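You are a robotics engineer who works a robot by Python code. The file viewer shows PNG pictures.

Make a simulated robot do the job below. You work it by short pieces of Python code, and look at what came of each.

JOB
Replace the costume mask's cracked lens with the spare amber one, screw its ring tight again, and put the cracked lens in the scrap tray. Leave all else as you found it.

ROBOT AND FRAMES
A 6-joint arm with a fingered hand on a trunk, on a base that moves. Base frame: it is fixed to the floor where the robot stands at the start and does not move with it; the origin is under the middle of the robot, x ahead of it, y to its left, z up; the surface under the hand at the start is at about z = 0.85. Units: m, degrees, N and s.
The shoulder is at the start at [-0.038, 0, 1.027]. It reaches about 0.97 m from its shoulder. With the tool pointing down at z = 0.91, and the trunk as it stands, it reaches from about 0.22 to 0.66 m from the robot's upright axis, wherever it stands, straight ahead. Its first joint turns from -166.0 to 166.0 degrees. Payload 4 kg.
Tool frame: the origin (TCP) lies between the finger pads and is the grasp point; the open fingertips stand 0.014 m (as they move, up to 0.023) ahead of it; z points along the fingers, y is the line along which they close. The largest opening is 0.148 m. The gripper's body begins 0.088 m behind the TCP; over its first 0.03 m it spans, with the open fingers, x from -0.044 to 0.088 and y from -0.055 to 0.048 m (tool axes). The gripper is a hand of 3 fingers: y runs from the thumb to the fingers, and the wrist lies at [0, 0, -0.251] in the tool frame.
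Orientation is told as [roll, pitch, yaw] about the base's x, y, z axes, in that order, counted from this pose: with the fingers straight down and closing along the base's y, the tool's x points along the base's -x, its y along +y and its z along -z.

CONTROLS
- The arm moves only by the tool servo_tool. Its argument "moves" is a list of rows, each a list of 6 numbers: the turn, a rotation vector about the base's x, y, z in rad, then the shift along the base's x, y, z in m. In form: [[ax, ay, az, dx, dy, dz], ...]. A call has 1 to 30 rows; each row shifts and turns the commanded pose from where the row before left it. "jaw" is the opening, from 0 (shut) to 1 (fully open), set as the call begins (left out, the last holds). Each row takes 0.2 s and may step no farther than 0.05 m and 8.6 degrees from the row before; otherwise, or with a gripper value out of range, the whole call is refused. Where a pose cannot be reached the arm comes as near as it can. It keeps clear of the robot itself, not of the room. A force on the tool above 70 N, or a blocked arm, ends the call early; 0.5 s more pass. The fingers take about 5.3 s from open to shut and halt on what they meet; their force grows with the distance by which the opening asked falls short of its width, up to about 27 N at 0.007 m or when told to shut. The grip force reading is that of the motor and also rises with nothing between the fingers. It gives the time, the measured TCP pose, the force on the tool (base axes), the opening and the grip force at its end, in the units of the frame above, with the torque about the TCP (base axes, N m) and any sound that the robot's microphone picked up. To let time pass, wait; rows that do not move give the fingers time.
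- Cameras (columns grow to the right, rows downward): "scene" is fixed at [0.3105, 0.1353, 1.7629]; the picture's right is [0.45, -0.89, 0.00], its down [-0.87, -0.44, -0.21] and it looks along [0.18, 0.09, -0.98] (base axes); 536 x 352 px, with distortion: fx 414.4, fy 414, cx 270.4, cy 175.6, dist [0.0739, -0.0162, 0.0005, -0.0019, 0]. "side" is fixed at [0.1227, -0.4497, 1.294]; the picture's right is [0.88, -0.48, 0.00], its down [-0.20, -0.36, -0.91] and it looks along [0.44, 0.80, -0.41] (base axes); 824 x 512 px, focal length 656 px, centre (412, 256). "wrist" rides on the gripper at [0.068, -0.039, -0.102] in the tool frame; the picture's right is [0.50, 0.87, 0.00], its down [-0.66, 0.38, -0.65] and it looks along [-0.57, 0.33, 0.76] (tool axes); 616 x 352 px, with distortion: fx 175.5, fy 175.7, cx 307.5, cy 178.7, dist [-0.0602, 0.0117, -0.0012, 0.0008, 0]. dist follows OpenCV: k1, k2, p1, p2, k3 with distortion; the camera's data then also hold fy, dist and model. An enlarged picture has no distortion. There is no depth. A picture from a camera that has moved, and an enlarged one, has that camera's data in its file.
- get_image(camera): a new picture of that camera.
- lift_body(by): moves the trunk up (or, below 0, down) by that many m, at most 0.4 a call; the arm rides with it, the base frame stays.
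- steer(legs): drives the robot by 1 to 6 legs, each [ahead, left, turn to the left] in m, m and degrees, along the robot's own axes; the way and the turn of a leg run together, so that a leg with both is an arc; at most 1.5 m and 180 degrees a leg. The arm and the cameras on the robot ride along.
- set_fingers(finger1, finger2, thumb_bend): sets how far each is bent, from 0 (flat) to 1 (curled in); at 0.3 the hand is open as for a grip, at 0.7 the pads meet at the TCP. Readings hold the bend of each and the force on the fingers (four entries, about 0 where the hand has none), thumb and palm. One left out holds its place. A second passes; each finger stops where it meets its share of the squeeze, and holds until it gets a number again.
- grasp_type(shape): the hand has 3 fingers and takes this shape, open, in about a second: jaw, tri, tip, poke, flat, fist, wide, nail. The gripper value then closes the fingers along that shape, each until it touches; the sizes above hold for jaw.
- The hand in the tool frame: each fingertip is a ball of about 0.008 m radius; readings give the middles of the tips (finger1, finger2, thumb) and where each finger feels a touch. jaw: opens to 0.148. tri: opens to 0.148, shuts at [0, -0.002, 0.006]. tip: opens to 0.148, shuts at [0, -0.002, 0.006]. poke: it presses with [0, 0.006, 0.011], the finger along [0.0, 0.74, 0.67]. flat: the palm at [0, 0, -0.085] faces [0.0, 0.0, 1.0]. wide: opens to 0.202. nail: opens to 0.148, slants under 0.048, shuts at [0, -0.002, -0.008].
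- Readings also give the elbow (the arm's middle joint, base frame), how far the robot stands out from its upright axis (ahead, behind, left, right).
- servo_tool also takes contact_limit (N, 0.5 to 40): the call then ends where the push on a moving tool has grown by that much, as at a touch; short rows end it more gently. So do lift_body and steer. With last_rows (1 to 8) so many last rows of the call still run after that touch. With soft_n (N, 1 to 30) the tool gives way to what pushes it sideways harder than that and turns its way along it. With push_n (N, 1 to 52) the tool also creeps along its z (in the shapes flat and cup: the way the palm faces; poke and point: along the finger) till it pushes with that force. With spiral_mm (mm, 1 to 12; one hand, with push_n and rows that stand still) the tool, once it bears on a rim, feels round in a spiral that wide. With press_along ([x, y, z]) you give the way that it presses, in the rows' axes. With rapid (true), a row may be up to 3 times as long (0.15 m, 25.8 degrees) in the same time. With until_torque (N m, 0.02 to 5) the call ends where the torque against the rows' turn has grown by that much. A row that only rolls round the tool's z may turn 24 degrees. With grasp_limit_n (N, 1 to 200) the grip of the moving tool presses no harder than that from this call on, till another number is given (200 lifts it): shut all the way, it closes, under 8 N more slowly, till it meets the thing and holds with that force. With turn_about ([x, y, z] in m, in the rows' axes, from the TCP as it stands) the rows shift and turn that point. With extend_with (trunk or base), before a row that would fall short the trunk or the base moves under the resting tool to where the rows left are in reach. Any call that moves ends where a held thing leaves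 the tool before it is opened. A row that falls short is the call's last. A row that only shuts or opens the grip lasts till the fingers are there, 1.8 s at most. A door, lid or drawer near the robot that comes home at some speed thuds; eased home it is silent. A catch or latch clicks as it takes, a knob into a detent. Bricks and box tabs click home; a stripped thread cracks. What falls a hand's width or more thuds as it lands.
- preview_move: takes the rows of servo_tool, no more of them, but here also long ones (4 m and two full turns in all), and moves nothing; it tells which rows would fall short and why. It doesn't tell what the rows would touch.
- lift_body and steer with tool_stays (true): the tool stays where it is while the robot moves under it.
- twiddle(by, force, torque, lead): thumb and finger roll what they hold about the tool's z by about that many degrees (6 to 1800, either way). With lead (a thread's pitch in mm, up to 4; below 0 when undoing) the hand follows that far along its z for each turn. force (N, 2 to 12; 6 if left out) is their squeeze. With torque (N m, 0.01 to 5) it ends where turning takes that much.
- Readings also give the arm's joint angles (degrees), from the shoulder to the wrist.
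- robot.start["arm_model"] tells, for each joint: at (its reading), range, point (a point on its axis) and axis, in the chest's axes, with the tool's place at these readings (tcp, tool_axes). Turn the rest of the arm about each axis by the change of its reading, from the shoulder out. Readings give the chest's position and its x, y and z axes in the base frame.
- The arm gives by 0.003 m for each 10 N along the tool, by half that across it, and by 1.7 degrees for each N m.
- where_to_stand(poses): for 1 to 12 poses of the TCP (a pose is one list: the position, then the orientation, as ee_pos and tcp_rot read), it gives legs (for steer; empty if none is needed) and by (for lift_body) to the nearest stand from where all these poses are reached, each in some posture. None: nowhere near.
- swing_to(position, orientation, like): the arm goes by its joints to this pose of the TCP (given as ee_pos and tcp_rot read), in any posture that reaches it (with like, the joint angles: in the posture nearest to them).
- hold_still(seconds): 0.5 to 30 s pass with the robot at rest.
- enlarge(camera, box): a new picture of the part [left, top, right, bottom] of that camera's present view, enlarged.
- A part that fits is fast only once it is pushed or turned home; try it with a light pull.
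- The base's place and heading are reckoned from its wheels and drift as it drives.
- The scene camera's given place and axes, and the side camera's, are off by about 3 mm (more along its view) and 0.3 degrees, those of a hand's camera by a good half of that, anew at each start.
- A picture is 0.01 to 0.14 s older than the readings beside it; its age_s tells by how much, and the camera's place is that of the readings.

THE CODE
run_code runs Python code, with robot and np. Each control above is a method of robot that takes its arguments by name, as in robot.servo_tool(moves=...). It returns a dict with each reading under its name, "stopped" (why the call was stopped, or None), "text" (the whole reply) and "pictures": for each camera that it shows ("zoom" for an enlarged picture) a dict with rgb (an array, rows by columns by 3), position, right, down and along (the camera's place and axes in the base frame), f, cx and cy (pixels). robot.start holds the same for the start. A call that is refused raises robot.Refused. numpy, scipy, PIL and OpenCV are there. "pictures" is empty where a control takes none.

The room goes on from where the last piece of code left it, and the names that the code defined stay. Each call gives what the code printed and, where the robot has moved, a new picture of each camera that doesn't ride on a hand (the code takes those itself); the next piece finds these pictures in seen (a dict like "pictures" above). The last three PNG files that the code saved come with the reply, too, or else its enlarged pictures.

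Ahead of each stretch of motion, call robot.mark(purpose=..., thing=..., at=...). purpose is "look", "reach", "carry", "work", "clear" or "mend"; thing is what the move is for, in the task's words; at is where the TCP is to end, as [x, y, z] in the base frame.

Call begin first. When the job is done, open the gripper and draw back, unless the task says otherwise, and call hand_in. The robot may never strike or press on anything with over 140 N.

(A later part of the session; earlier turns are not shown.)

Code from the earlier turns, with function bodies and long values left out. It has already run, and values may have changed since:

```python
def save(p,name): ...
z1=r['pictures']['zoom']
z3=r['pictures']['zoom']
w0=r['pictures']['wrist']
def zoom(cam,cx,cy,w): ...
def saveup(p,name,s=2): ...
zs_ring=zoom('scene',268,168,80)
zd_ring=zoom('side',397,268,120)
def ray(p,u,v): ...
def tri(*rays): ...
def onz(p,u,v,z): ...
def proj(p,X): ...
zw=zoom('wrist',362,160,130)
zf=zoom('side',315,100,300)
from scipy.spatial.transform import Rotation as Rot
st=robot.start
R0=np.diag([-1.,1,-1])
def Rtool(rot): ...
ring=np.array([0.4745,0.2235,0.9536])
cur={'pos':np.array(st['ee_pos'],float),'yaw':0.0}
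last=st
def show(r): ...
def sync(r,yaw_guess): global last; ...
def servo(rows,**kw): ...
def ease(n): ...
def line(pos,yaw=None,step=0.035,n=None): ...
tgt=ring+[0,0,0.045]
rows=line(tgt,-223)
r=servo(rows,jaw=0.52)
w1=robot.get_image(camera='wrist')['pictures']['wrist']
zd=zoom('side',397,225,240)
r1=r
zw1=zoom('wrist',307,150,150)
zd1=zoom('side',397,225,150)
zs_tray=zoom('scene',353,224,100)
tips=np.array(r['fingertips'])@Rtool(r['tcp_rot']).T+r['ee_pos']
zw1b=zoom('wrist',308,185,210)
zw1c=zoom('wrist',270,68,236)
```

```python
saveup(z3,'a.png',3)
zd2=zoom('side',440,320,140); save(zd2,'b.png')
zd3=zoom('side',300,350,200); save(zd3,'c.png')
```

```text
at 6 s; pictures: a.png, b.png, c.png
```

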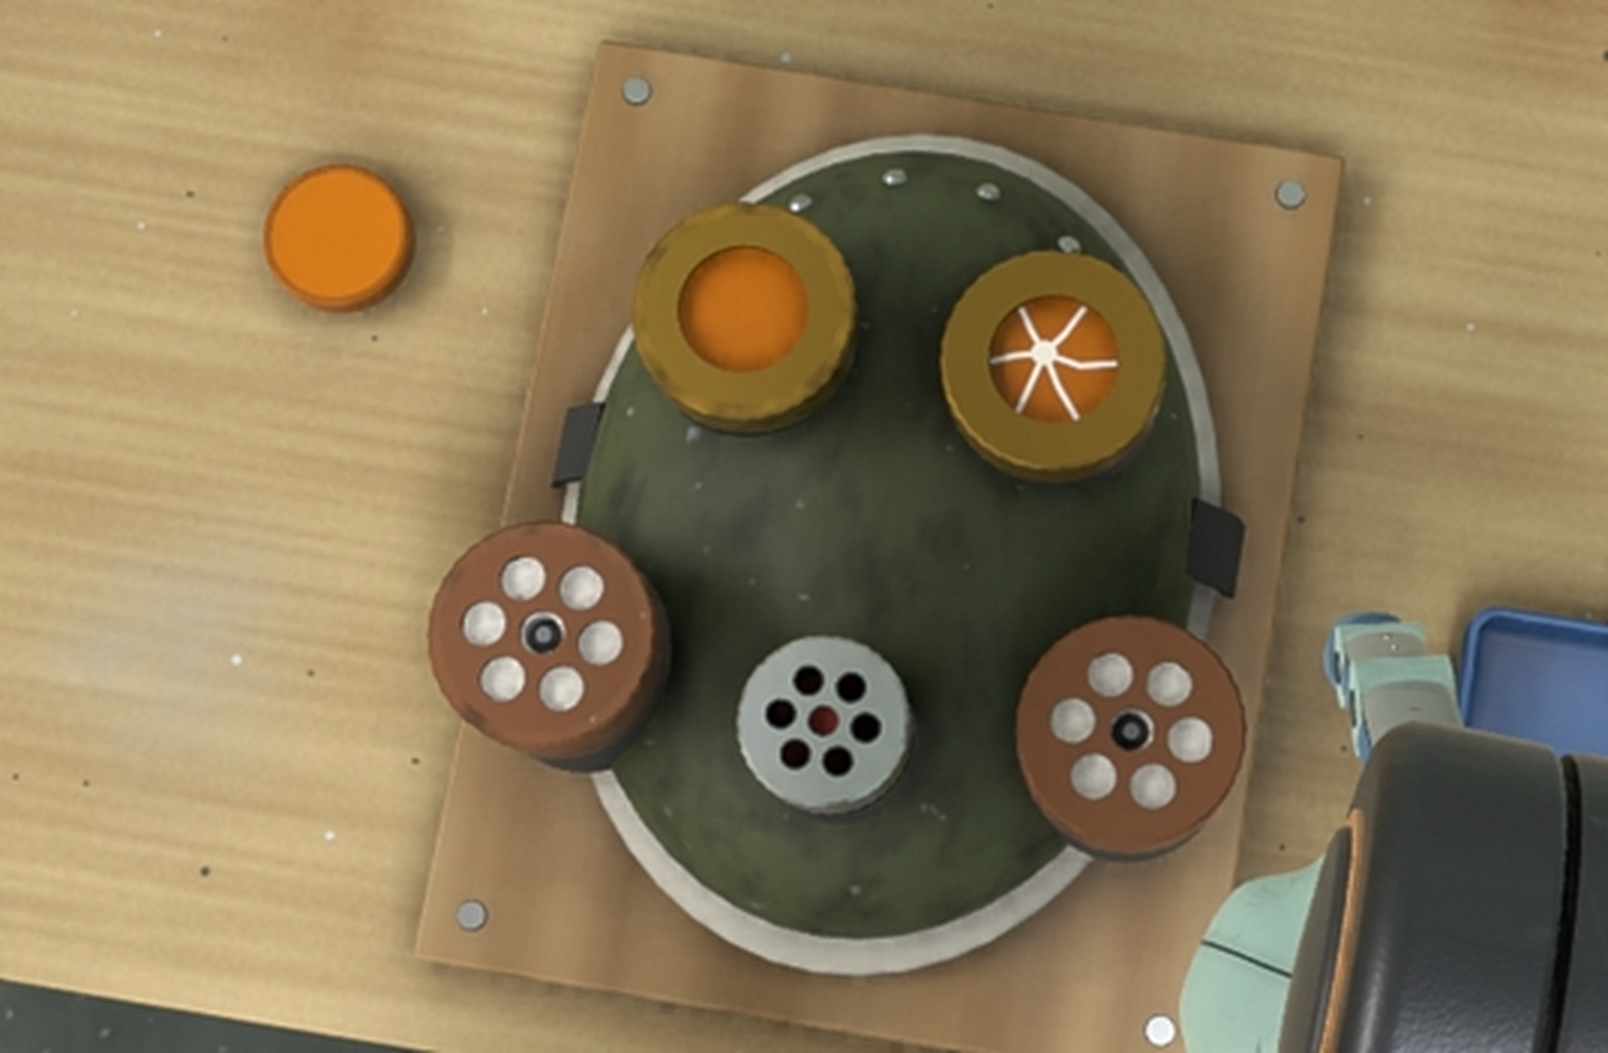

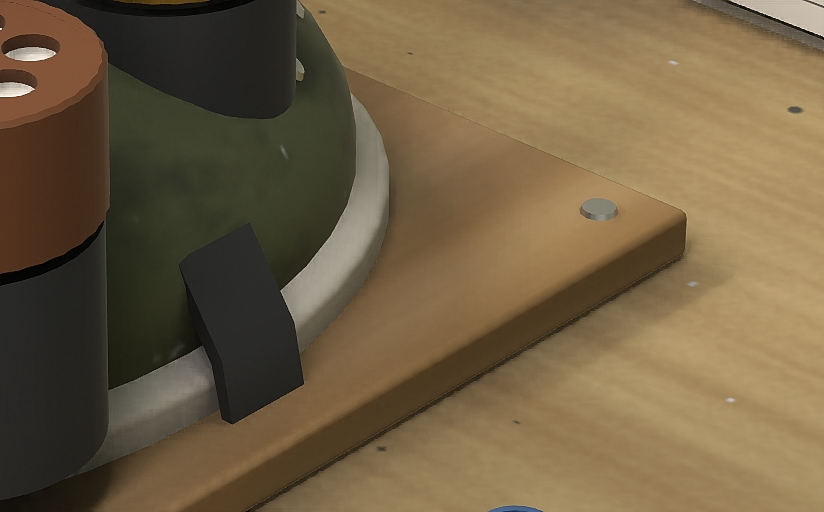

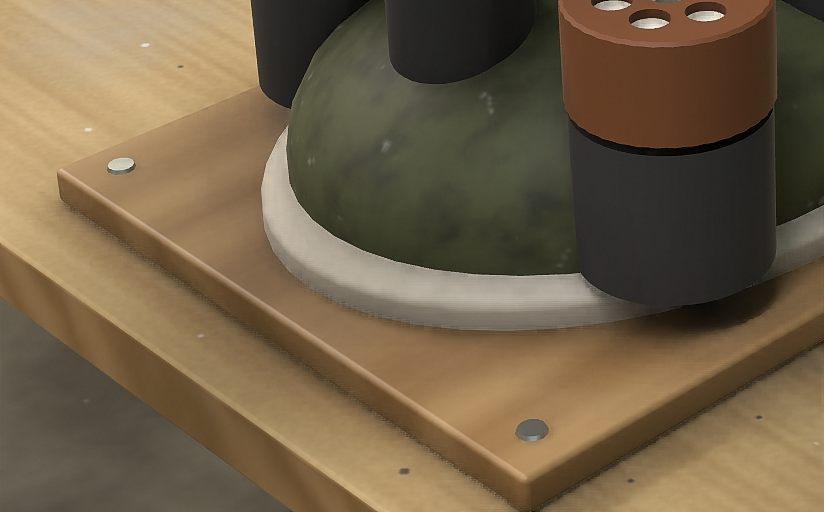

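```python
from scipy.optimize import least_squares
obs=[]
def add(cam,p,s,**pts):
    for k,(u,v) in pts.items(): obs.append((cam,p,k,u/s,v/s))
add('S',z3,3,ring=(1054,359),eyeL=(743,309),fR=(1131,730.5),fL=(542,633.5),mouth=(823,720),sTL=(636,90),sTR=(1290,193),sBL=(471,914),sBR=(1160,1030),crack=(1044.5,353),spare=(336,234),d1=(1301,520),d2=(1360.5,437),d3=(1470,327),d4=(236,660),d5=(311,673),d6=(329,835),d7=(785,58),d8=(190,193.5),d9=(484.5,311))
add('D',z1,1,eyeL=(455,81.5),fR=(482,243.5),fL=(219,122.5),mouth=(315.5,156))
add('D',zd_ring,1,ring=(416,153.5),crack=(412,161))
add('D',zd2,1,sTR=(599,206),d1=(381.5,449),d2=(516,422),d3=(730.5,400))
add('D',zd3,1,sBL=(121,164),sBR=(532,427),d4=(145,45),d5=(180,66.5),d6=(88,129.5))
add('W',zw,2,ring=(324,569),eyeL=(641.5,622.5),fR=(296,208),fL=(976,346.5),mouth=(693,267.5),sTR=(37,527),crack=(331.5,569),spare=(931,531),d1=(41,238.5),d8=(1041,552.5),d9=(810,454))
add('W',zw1,2,ring=(618,298),crack=(588,288.5))
add('W',zw1b,2,eyeL=(232,309),fR=(1000,387),fL=(394,606.5),mouth=(690,588.5),d4=(236,451))
add('W',zw1c,2,sTR=(854.5,58),sTL=(226,575),d1=(1084,450.5),d2=(1102,308),d3=(1174,24),d7=(277,405))
names=sorted({o[2] for o in obs})
def corr(p,c):
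    B=np.array([p['right'],p['down'],p['along']]).T
    B2=B@Rot.from_rotvec(c[3:6]).as_matrix()
    q=dict(p); q['position']=p['position']+B@c[:3]; q['right'],q['down'],q['along']=B2.T
    return q
X0=np.array([tri(*[ray(p,u,v) for c,p,k,u,v in obs if k==n])[0] for n in names])
ci={'S':0,'D':1,'W':2}
sig=np.array([[.002,.002,.004,.004,.004,.004]]*2+[[.001,.001,.002,.002,.002,.002]])
def res(x):
    C=x[:18].reshape(3,6); P=x[18:].reshape(-1,3); out=[]
    for c,p,k,u,v in obs:
        out+=list((proj(corr(p,C[ci[c]]),P[names.index(k)])[0]-[u,v])/0.6)
    return np.r_[out,(C/sig).ravel()]
sol=least_squares(res,np.r_[np.zeros(18),X0.ravel()],x_scale=0.001)
C=sol.x[:18].reshape(3,6); P=dict(zip(names,sol.x[18:].reshape(-1,3)))
print(C); print('rms',np.sqrt(np.mean(sol.fun**2)))
cov=np.linalg.inv(sol.jac.T@sol.jac); sd=np.sqrt(np.diag(cov))[18:].reshape(-1,3)
for n,s in zip(names,sd): print(n,P[n],s)
print(proj(corr(zd1,C[1]),tips))
tips0=np.array(st['fingertips'])@Rtool(st['tcp_rot']).T+st['ee_pos']; print(proj(corr(zf,C[1]),tips0))
print(proj(corr(zw1,C[2]),tips)*2)
```

```text
[[-0.0008 -0.0007 -0.0046 -0.003  -0.0003  0.0015]
 [-0.0008 -0.0003 -0.0017  0.0034 -0.0001 -0.0008]
 [ 0.0015 -0.0003  0.001   0.002   0.0015 -0.0012]]
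rms 0.4285272639282596
crack [0.4732 0.2261 0.9548] [0.0002 0.0002 0.0013]
d1 [0.4835 0.1462 0.849 ] [0.0003 0.0003 0.0014]
d2 [0.5142 0.1413 0.849 ] [0.0003 0.0003 0.0014]
d3 [0.5598 0.1265 0.8489] [0.0004 0.0004 0.0014]
d4 [0.3036 0.4085 0.8492] [0.0005 0.0007 0.0015]
d5 [0.31   0.3868 0.8493] [0.0005 0.0009 0.0016]
d6 [0.2712 0.3586 0.8491] [0.0005 0.0008 0.0015]
d7 [0.5411 0.3509 0.8493] [0.0005 0.0009 0.002 ]
d8 [0.421  0.4925 0.8493] [0.0007 0.0013 0.002 ]
d9 [0.4295 0.3945 0.8493] [0.0006 0.001  0.002 ]
eyeL [0.4471 0.3027 0.9579] [0.0003 0.0004 0.0013]
fL [0.3465 0.3086 0.9579] [0.0003 0.0004 0.0013]
fR [0.3934 0.16   0.9578] [0.0002 0.0002 0.0012]
mouth [0.3585 0.2309 0.9717] [0.0003 0.0002 0.0012]
ring [0.4724 0.2228 0.9577] [0.0002 0.0002 0.0012]
sBL [0.2704 0.308  0.8622] [0.0005 0.0007 0.0015]
sBR [0.3307 0.1173 0.8621] [0.0004 0.0006 0.0013]
sTL [0.5085 0.3834 0.8621] [0.0005 0.0009 0.0018]
sTR [0.5689 0.1924 0.8623] [0.0004 0.0003 0.0014]
spare [0.4287 0.4432 0.8591] [0.0006 0.0011 0.002 ]
[[568.5025 305.7694]
 [219.874  274.7882]
 [473.4032 184.0625]]
[[211.4121 385.2438]
 [608.0207 333.9673]
 [579.1518 453.2101]]
[[1066.071   253.9297]
 [ 588.147   804.7682]
 [  98.7205  246.8185]]
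at 6 s; pictures: none, as the robot has not moved
```

```python
ring=np.array([0.4724,0.2229,0.9583])
cur['pos']=np.array(last['ee_pos'])
g=np.array([ring[0],ring[1],0.9600])
robot.mark(purpose='reach',thing="the cracked lens's ring",at=g.tolist())
r=servo(line(g,step=0.012),jaw=0.46); show(r); print(r['fingertips'],r['finger forces'])
zw2=zoom('wrist',307,178,220); saveup(zw2,'a.png')
zd=zoom('side',390,255,140); save(zd,'b.png')
```

```text
t 8.0 pos [0.4715, 0.224, 0.9586] rot [-0.1, 0.0, 137.1] F [-0.1, -0.9, -0.6] T [-0.03, 0.01, 0.02] w 0.0672 g 0.1 stop None
[[0.0361, 0.0204, 0.006], [-0.036, 0.021, 0.006], [0.0004, -0.0418, 0.0057]] [0.0, 0.1, 0.1, 0.0, 0.0, 0.0]
at 8 s; pictures: scene, side, a.png, b.png
```

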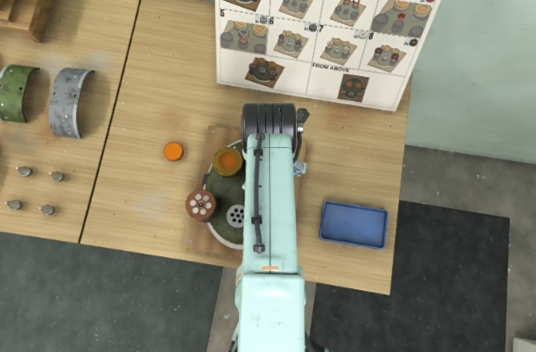

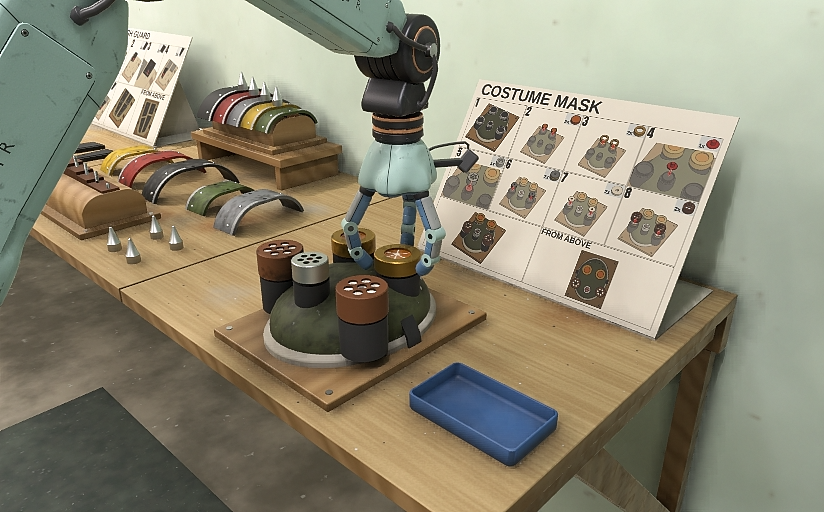

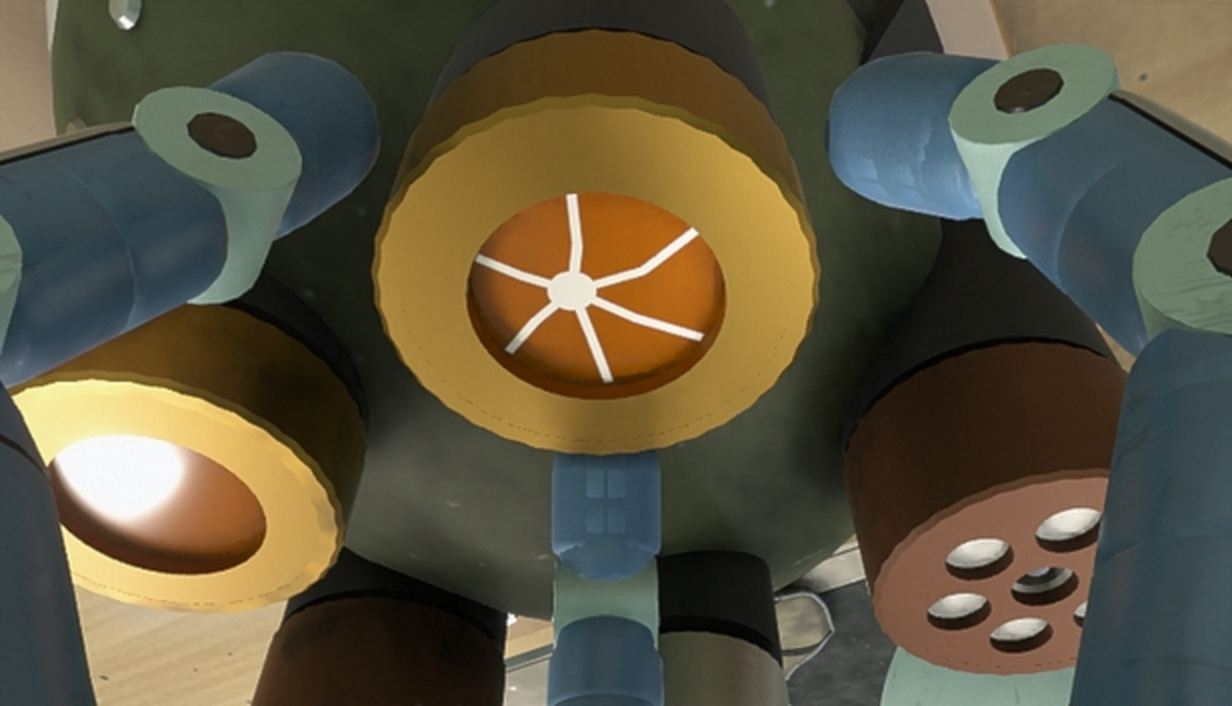

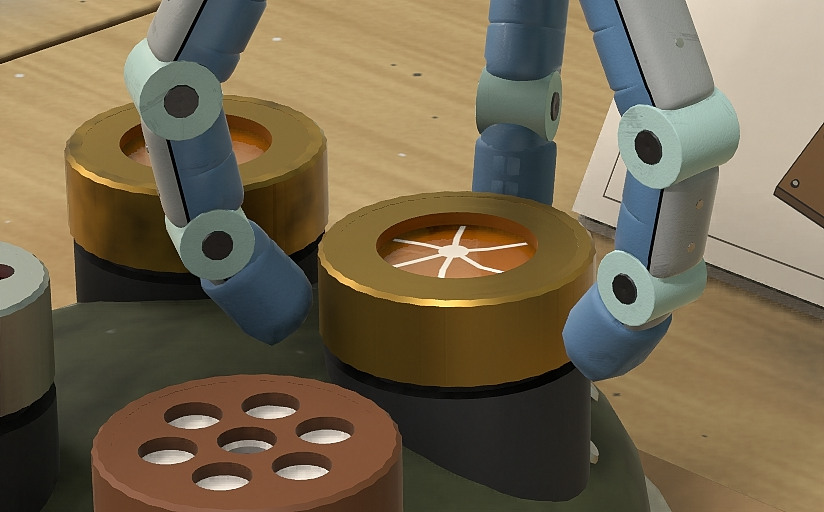

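```python
def toolcam(p,r,c=None):
    q=corr(p,C[2] if c is None else c); R=Rtool(r['tcp_rot']); q=dict(q)
    q['position']=R.T@(q['position']-r['ee_pos'])
    for k in('right','down','along'): q[k]=R.T@q[k]
    return q
th=np.linspace(0,2*np.pi,720)
def circ(c,rad): return np.c_[c[0]+rad*np.cos(th),c[1]+rad*np.sin(th),np.full_like(th,c[2])]
def bbox(p,c,rad,s=1):
    uv=proj(p,circ(c,rad))*s; return np.array([uv[:,0].min(),uv[:,0].max(),uv[:,1].min(),uv[:,1].max()])
def fitbb(p,bb,rad,x0,s=1):
    bb=np.array(bb,float); m=~np.isnan(bb)
    so=least_squares(lambda x:(bbox(p,x,rad,s)-bb)[m],x0,x_scale=.001); return so.x,so.fun
print(bbox(corr(zs_ring,C[0]),P['ring'],.017,2),[428,658,234,460])
print(bbox(corr(zd_ring,C[1]),P['ring'],.017),[322,510,116,193])
print(bbox(corr(zw1,C[2]),P['ring'],.017,2),[466,770,157,430])
q=toolcam(zw2,r); print(q['position'],toolcam(zw2,r,np.zeros(6))['position'],toolcam(zw1,r1,np.zeros(6))['position'])
print(fitbb(q,[467,726,192,399],.017,[0,0,0],2))
print(fitbb(toolcam(zw2,r,np.zeros(6)),[467,726,192,399],.017,[0,0,0],2))
print(fitbb(corr(zw2,C[2]),[467,726,192,399],.017,ring,2))
tips=np.array(r['fingertips'])@Rtool(r['tcp_rot']).T+r['ee_pos']
print(proj(corr(zd,C[1]),tips)); print(proj(q,np.array(r['fingertips']))*2)
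```

```text
[430.1062 657.5642 235.7775 457.5884] [428, 658, 234, 460]
[324.1979 508.6324 116.998  191.8746] [322, 510, 116, 193]
[468.738  766.3398 157.2357 422.9858] [466, 770, 157, 430]
[ 0.0701 -0.0368 -0.1016] [ 0.0697 -0.0383 -0.1026] [ 0.069  -0.0384 -0.1013]
(array([ 0.002 , -0.0012, -0.0025]), array([-0.2811,  0.2816,  0.3252, -0.3885]))
(array([ 0.0014, -0.0027, -0.0037]), array([-0.3589,  0.36  ,  0.416 , -0.4972]))
(array([0.4737, 0.2235, 0.961 ]), array([-0.2464,  0.2469,  0.285 , -0.3404]))
[[591.83   321.4716]
 [261.8898 287.7125]
 [501.2849 189.9455]]
[[880.8861 145.0467]
 [602.9076 480.495 ]
 [307.8626 144.1014]]
at 8 s; pictures: none, as the robot has not moved
```

```python
rr=robot.get_image(camera='wrist'); print(rr['text']); print(rr.keys())
p=rr['pictures']['wrist']; print(p['position'],zw2['position'])
B=lambda p:np.array([p['right'],p['down'],p['along']]).T
for p_,r_ in((w0,st),(zw1,r1),(zw2,r)): print((Rtool(r_['tcp_rot']).T@B(p_)).T.ravel())
```

```text
taken
dict_keys(['stopped', 'text', 'taken', 'pictures'])
[0.5485 0.2045 1.0613] [0.5485 0.2045 1.0613]
[ 0.4998  0.8661 -0.001  -0.6568  0.3783 -0.6523 -0.5646  0.3266  0.758 ]
[ 0.5026  0.8645 -0.0001 -0.6533  0.3797 -0.6549 -0.5661  0.3293  0.7557]
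[ 0.4988  0.8668  0.0021 -0.654   0.3781 -0.6552 -0.5687  0.3254  0.7554]
at 8 s; pictures: none, as the robot has not moved
```

```python
Bt=np.array([[0.5,0.8660,0],[-0.6548,0.3781,-0.6543],[-0.5666,0.3271,0.7562]]).T
ct=np.array([0.068,-0.0393,-0.102])
def campose(p=None):
    if p is None: p=robot.get_image(camera='wrist')['pictures']['wrist']
    R=Rot.from_matrix(B(p)@np.linalg.inv(Bt)).as_matrix()
    return p['position']-R@ct, Rot.from_matrix(R@R0).as_euler('xyz',degrees=True)
print(campose(w0),campose(zw1),campose(zw2))
r=servo([[0,0,0,0.0002,0.0008,0.0013],[0]*6,[0]*6,[0]*6,[0]*6],jaw=0.33); print(r['text']); print(campose())
zd=zoom('side',390,255,140); save(zd,'b.png')
```

```text
(array([0.3378, 0.0782, 1.1523]), array([-0.0294,  0.0633, -0.014 ])) (array([0.4751, 0.2234, 1.0009]), array([ -0.1702,  -0.1327, 136.9723])) (array([0.472 , 0.2225, 0.9593]), array([ -0.1709,  -0.1191, 137.0216]))
time: 9.2
ee_pos: [0.4717, 0.224, 0.9588]
tcp_rot: [-0.1, 0.0, 137.0]
force: [1.5, -2.0, 1.4]
mean force: [0.35, -0.38, -0.16]
wrist_torque: [0.0, 0.02, -0.05]
width: 0.055
grasp_force: 23.5
shape: jaw
bend: [0.57, 0.55, 0.55]
finger forces: [21.6, 21.7, 0.0, 0.0, 22.0, 0.0]
fingertips: [[0.0289, 0.0175, 0.0049], [-0.0313, 0.0184, 0.0056], [0.0001, -0.0345, 0.0048]]
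touch: [[0.0259, 0.0141, 0.0052], [-0.0269, 0.0154, 0.0062], [-0.0014, -0.0297, 0.0048]]
joint angles: [-25.5, 22.0, 0.0, 84.2, -5.0, 64.2, 160.3]
elbow: [0.1762, 0.0763, 1.3286]
joints allow a turn about the tool's z of: [10.0, -330.0]
trunk travel left (down, up): [-0.178, 0.139]
robot x, y, heading: [-0.0015, 0.0009, -0.0]
stands out: [0.579, 0.312, 0.332, 0.26]
chest position: [-0.0685, -0.0004, 1.033]
chest axes: [[0.9824, -0.0001, -0.1869], [0.0001, 1.0, 0.0001], [0.1869, -0.0001, 0.9824]]
(array([0.4722, 0.2224, 0.9594]), array([ -0.1497,  -0.1252, 136.9505]))
at 9 s; pictures: scene, side, b.png
```

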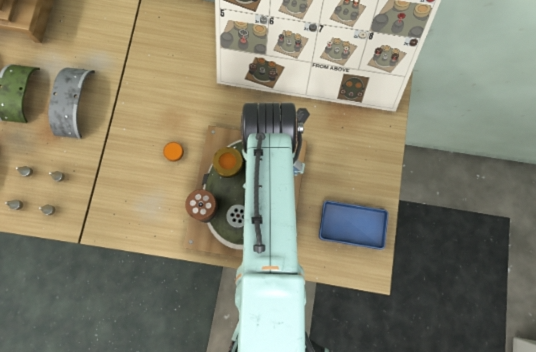

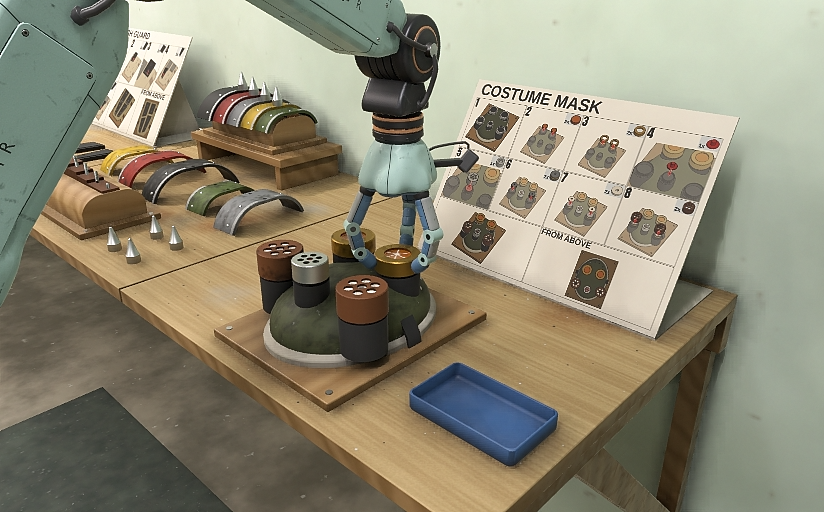

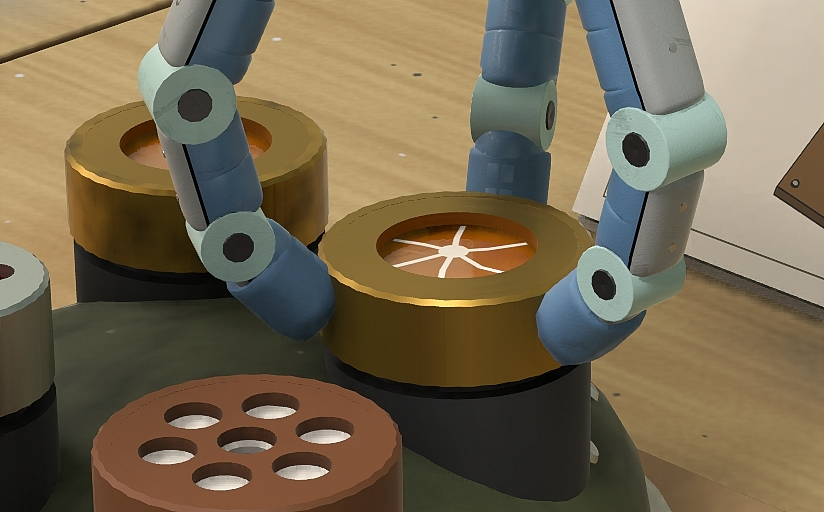

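```python
def tipcentre(r):
    t=np.array(r['fingertips'])[:,:2]; A=2*(t[1:]-t[0]); b=(t[1:]**2).sum(1)-(t[0]**2).sum()
    c=np.linalg.solve(A,b); return c,np.linalg.norm(t[0]-c),(Rtool(r['tcp_rot'])@np.r_[c,0])
def rep(r):
    show(r); print('  ff',r['finger forces'],'tips',r['fingertips'],'touch',r.get('touch')); print('  cam',*campose(),'tipc',*tipcentre(r))
    known={'time','ee_pos','tcp_rot','force','wrist_torque','width','grasp_force','shape','bend','finger forces','fingertips','touch','joint angles','elbow','trunk travel left (down, up)','robot x, y, heading','stands out','chest position','chest axes'}
    for l in r['text'].split('\n'):
        if l.split(':')[0] not in known: print('  ',l)
def turnrows(deg,pitch,step=8.5):
    n=1
    while ease(n).max()*abs(deg)>step: n+=1
    return [[0,0,np.radians(deg)*w,0,0,pitch*deg/360*w] for w in ease(n)]
robot.mark(purpose='work',thing="unscrew the cracked lens's ring",at=[0.472,0.223,0.963])
r=servo(turnrows(60,0.003),turn_about=[-0.0008,0.0006,0]); rep(r)
zd=zoom('side',390,255,140); save(zd,'b.png')
zw_=zoom('wrist',307,178,260); saveup(zw_,'a.png')
```

```text
t 11.7 pos [0.4717, 0.2245, 0.9584] rot [0.2, -0.1, -163.0] F [2.5, 0.9, -0.2] T [0.01, 0.0, -0.05] w 0.0553 g 25.1 stop None
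  ff [20.3, 21.9, 0.0, 0.0, 23.4, 0.0] tips [[0.0289, 0.0175, 0.0049], [-0.0312, 0.0173, 0.0056], [0.0001, -0.0345, 0.0048]] touch [[0.024, 0.0147, 0.0052], [-0.0279, 0.0141, 0.0063], [-0.0005, -0.0299, 0.0048]]
  cam [0.4733 0.2218 0.9583] [   0.1757   -0.0573 -163.0633] tipc [-0.0011  0.0001] 0.034656397361641826 [-0.001  -0.0004  0.    ]
   joints allow a turn about the tool's z of: [70.0, -270.0]
at 12 s; pictures: scene, side, b.png, a.png
```

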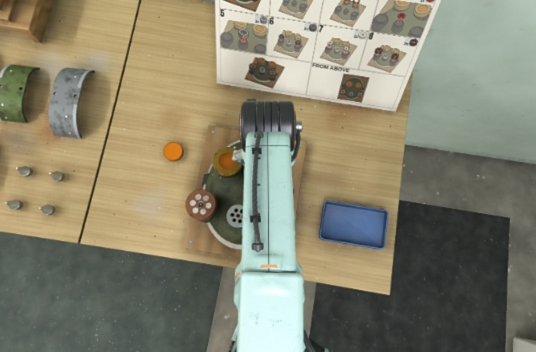

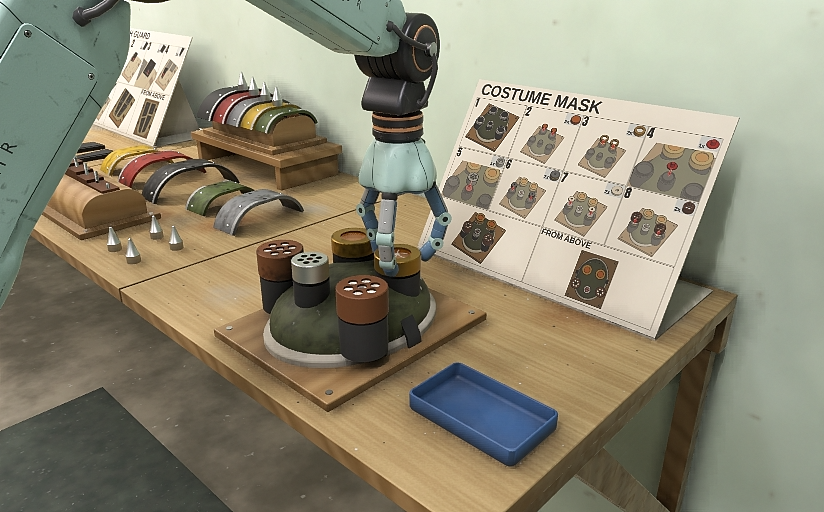

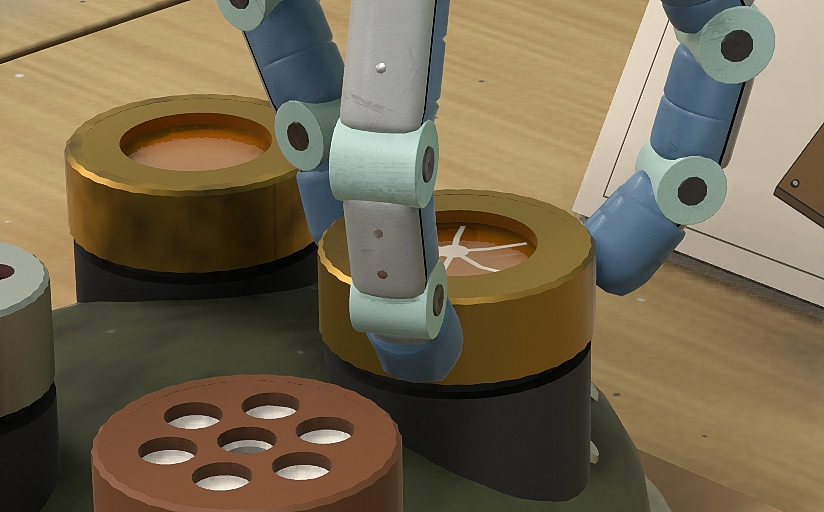

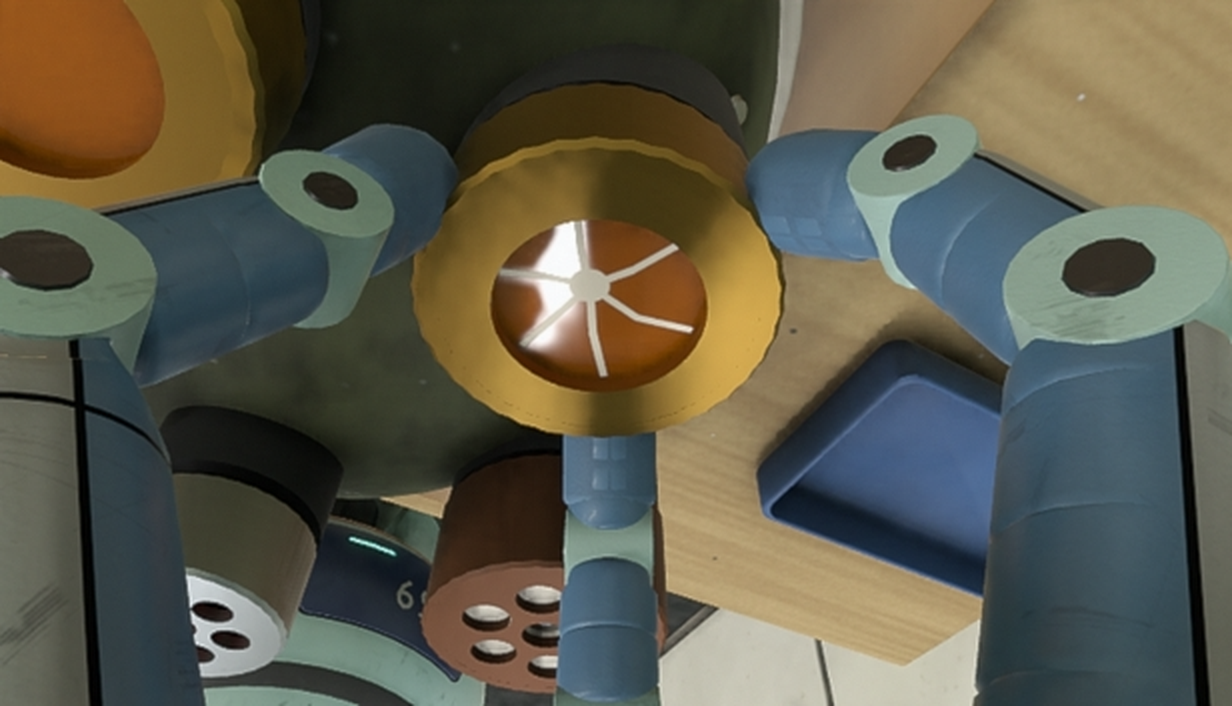

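```python
try:
    r=servo(turnrows(262,0.0033,step=16))
    rep(r)
    zd=zoom('side',390,255,140); save(zd,'b.png')
    zw_=zoom('wrist',307,178,260); saveup(zw_,'a.png')
except robot.Refused as e: print(e)
```

```text
t 15.9 pos [0.4718, 0.2237, 0.9605] rot [0.1, 0.1, 98.9] F [-1.0, -3.8, -5.6] T [0.02, -0.03, -0.03] w 0.0555 g 25.2 stop None
  ff [20.4, 24.1, 0.0, 0.0, 24.6, 0.0] tips [[0.0285, 0.0164, 0.0045], [-0.0305, 0.0187, 0.0049], [0.0001, -0.0345, 0.0048]] touch [[0.0238, 0.0135, 0.0044], [-0.0274, 0.0153, 0.0055], [-0.0015, -0.0293, 0.0043]]
  cam [0.4714 0.2222 0.9604] [ 0.1243  0.15   98.8462] tipc [-0.0017 -0.0001] 0.03441780180630882 [-0.0001  0.0017 -0.    ]
   joints allow a turn about the tool's z of: [330.0, -10.0]
at 16 s; pictures: scene, side, b.png, a.png
```

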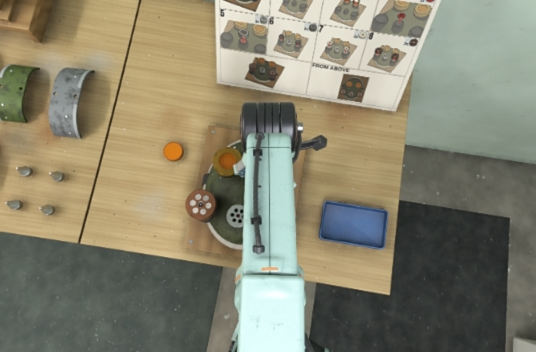

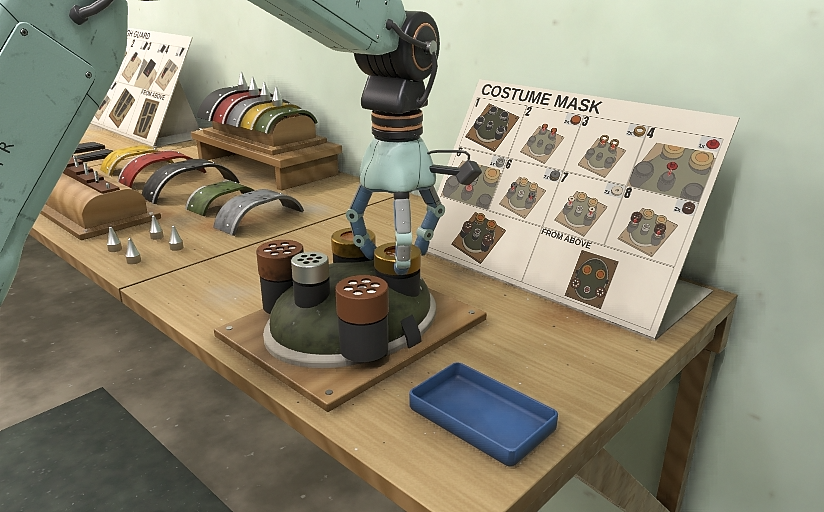

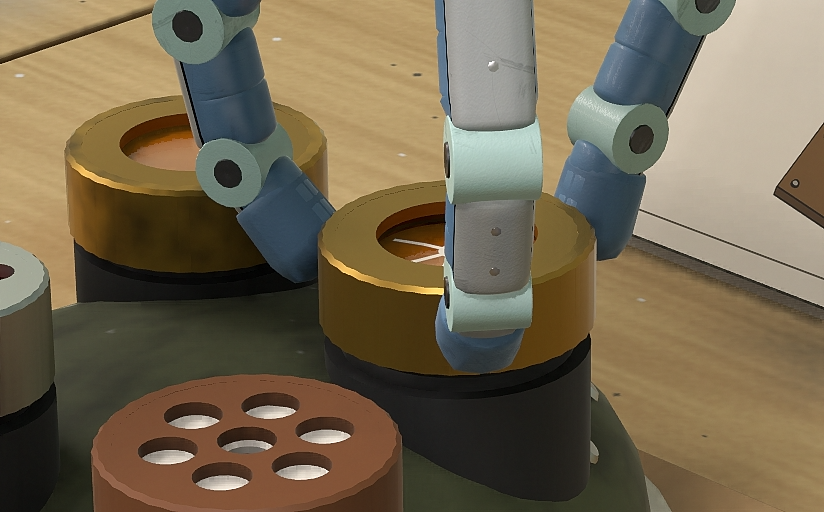

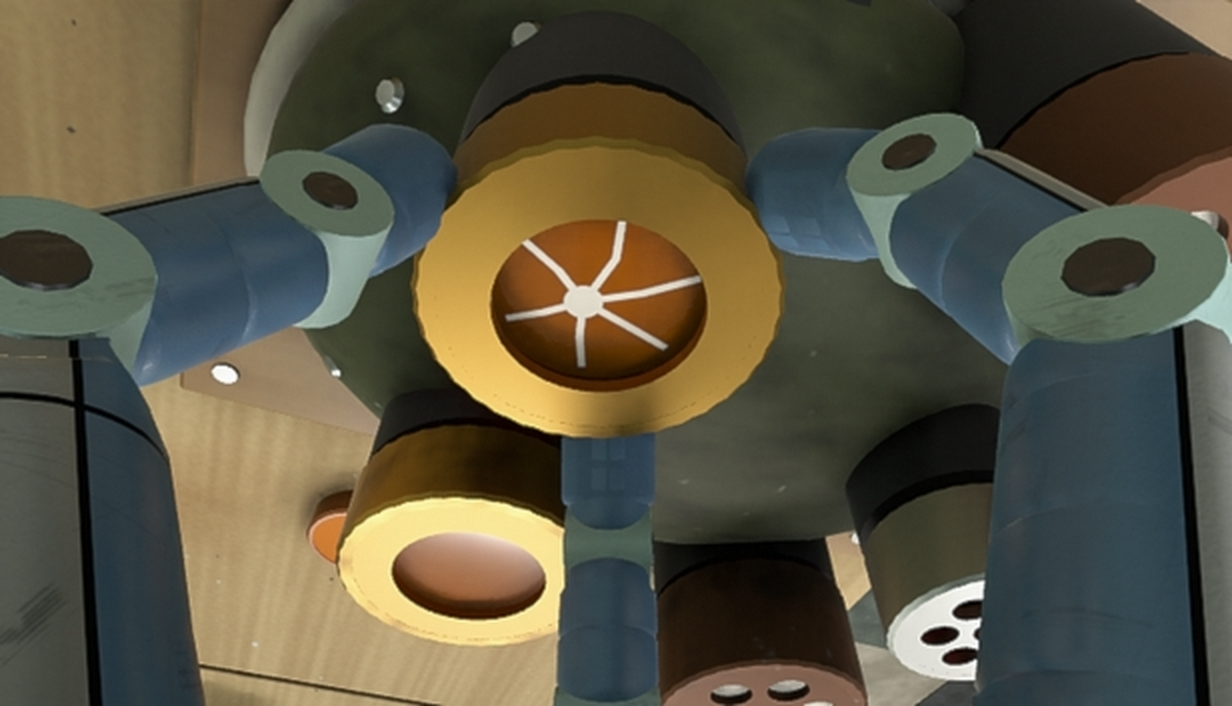

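```python
def windback(deg,lift,dz,dxy=(0,0),jaw=0.46):
    rows=[[0]*6]*3+[[0,0,0,0,0,lift*0.7]]
    t=np.array(turnrows(deg,0,step=23.5))
    t[0,5]+=lift*0.3
    t[-3:,5]+=(dz-lift)/3
    t[:,3]+=dxy[0]/len(t); t[:,4]+=dxy[1]/len(t)
    return servo(rows+t.tolist(),jaw=jaw)
r=windback(-322,0.009,-0.002); show(r)
r=servo([[0]*6],jaw=0.33); rep(r)
zd=zoom('side',390,255,140); save(zd,'b.png')
```

```text
Traceback (most recent call last):
  File "code17", line 8, in <module>
    r=windback(-322,0.009,-0.002); show(r)
  File "code17", line 7, in windback
    return servo(rows+t.tolist(),jaw=jaw)
  File "code6", line 12, in servo
    r=robot.servo_tool(moves=rows.tolist(),**kw)
Refused: row 19 steps farther than a row can; nothing moved
at 16 s; pictures: scene, side
```

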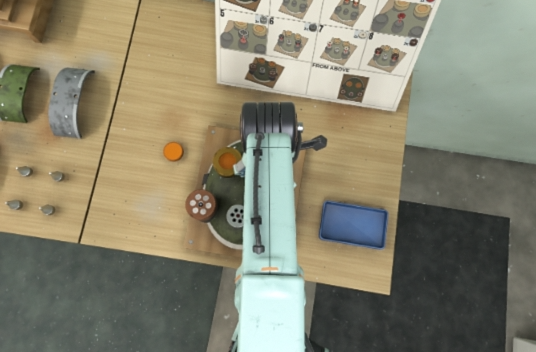

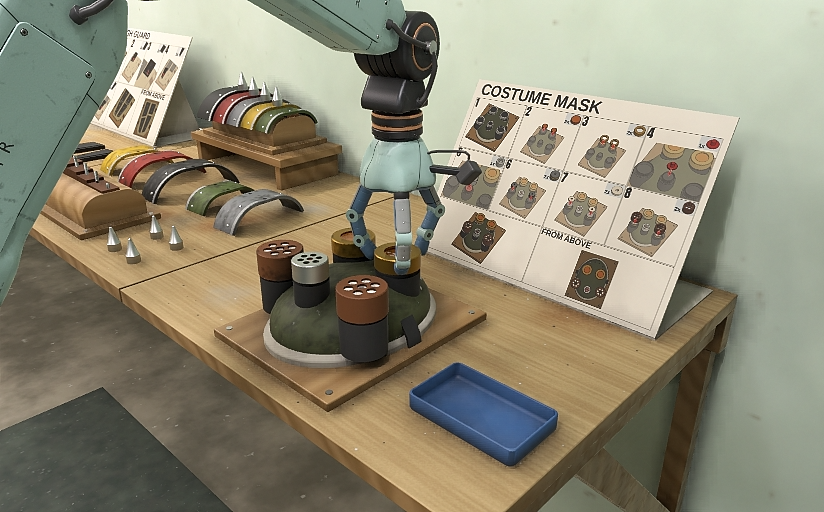

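```python
def windback(deg,lift,dz,dxy=(0,0),jaw=0.46):
    rows=[[0]*6]*3+[[0,0,0,0,0,lift*0.7]]
    t=np.array(turnrows(deg,0,step=23.5))
    t[0,5]+=lift*0.3
    t[-1,5]+=(dz-lift)*0.6
    t[-1,3:5]+=dxy
    return servo(rows+t.tolist()+[[0,0,0,0,0,(dz-lift)*0.4]],jaw=jaw)
r=windback(-322,0.009,-0.002,dxy=(-0.0005,0)); rep(r)
zd=zoom('side',390,255,140); save(zd,'b.png')
zw_=zoom('wrist',307,178,220); saveup(zw_,'a.png')
```

```text
t 21.8 pos [0.4701, 0.2245, 0.9598] rot [0.0, -0.2, 136.9] F [-0.6, -0.8, 0.6] T [0.0, -0.06, 0.01] w 0.0694 g 0.0 stop None
  ff [0.0, 0.0, 0.0, 0.0, 0.1, 0.0] tips [[0.0374, 0.0211, 0.0063], [-0.0354, 0.0203, 0.0061], [-0.0001, -0.042, 0.005]] touch None
  cam [0.4702 0.2239 0.9608] [ -0.0897  -0.1345 136.9948] tipc [ 0.0012 -0.0001] 0.04192454167298028 [ 0.001  -0.0008 -0.    ]
   joints allow a turn about the tool's z of: [10.0, -330.0]
at 22 s; pictures: scene, side, b.png, a.png
```

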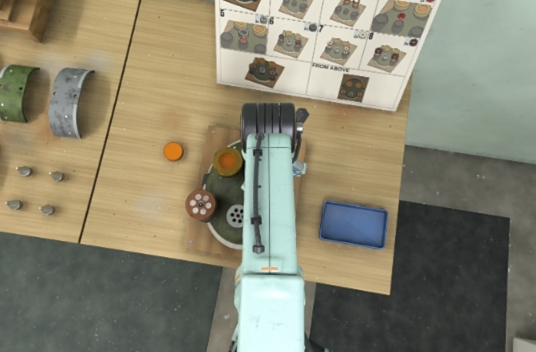

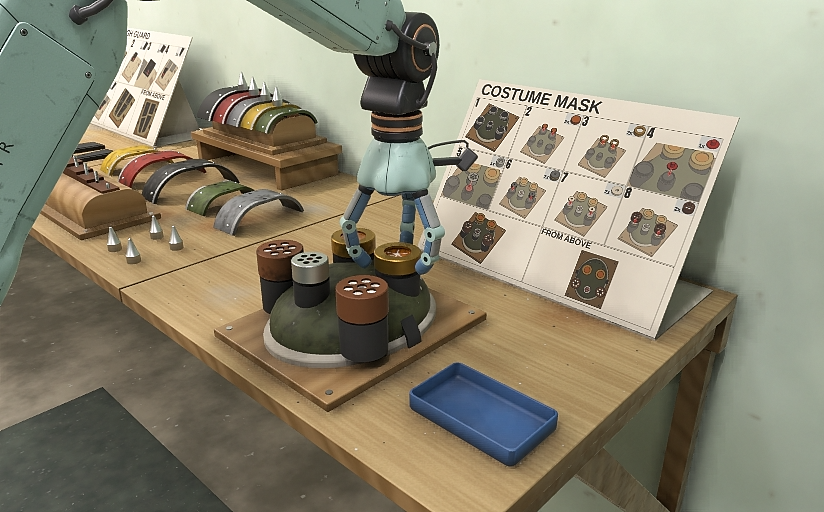

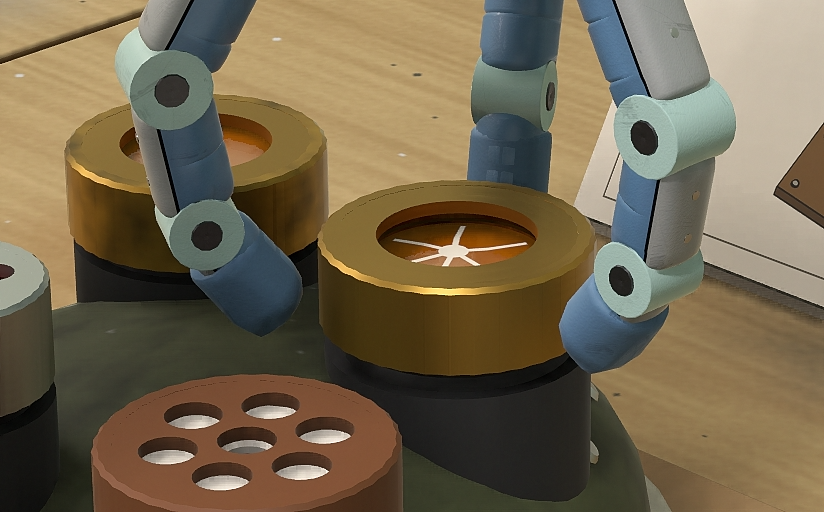

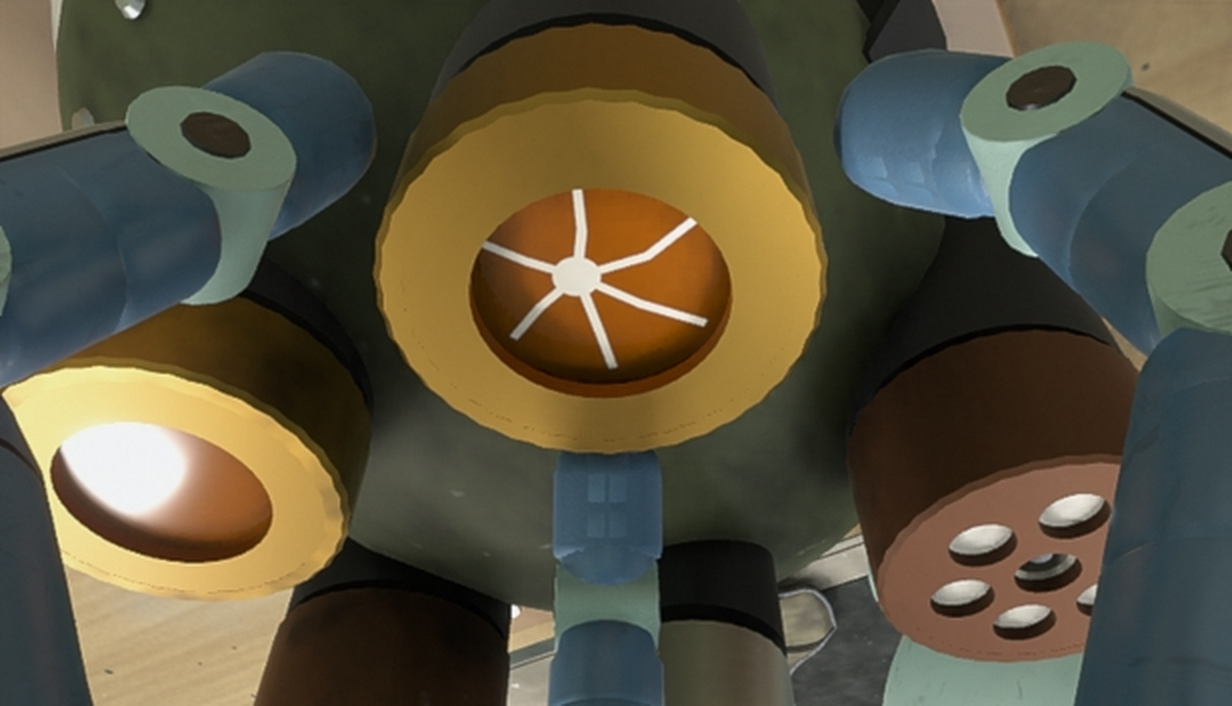

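```python
r=servo([[0]*6],jaw=0.33); show(r); print(tipcentre(r))
r=servo(turnrows(322,0.0047,step=18)); rep(r)
zd=zoom('side',390,255,140); save(zd,'b.png')
zw_=zoom('wrist',307,178,260); saveup(zw_,'a.png')
```

```text
t 23.1 pos [0.47, 0.2245, 0.9594] rot [0.0, -0.2, 137.2] F [-0.6, -0.2, -0.4] T [0.05, -0.07, 0.07] w 0.0552 g 25.0 stop None
(array([-0.0005,  0.0006]), np.float64(0.033634503110777626), array([-0.0008, -0.0001,  0.    ]))
t 27.6 pos [0.4708, 0.2242, 0.9638] rot [0.2, 0.1, 98.9] F [-0.6, -0.2, -0.5] T [0.0, -0.01, 0.0] w 0.0553 g 24.6 stop None
  ff [22.9, 21.2, 0.0, 0.0, 21.2, 0.0] tips [[0.0291, 0.0166, 0.0051], [-0.0296, 0.0175, 0.0042], [0.0, -0.033, 0.005]] touch [[0.0249, 0.0154, 0.0051], [-0.0251, 0.0144, 0.0048], [0.001, -0.0287, 0.0045]]
  cam [0.4714 0.2244 0.9649] [ 0.095   0.133  98.9105] tipc [-0.0005  0.0006] 0.033634503110777626 [-0.0007  0.0004  0.    ]
   joints allow a turn about the tool's z of: [330.0, -10.0]
at 28 s; pictures: scene, side, b.png, a.png
```

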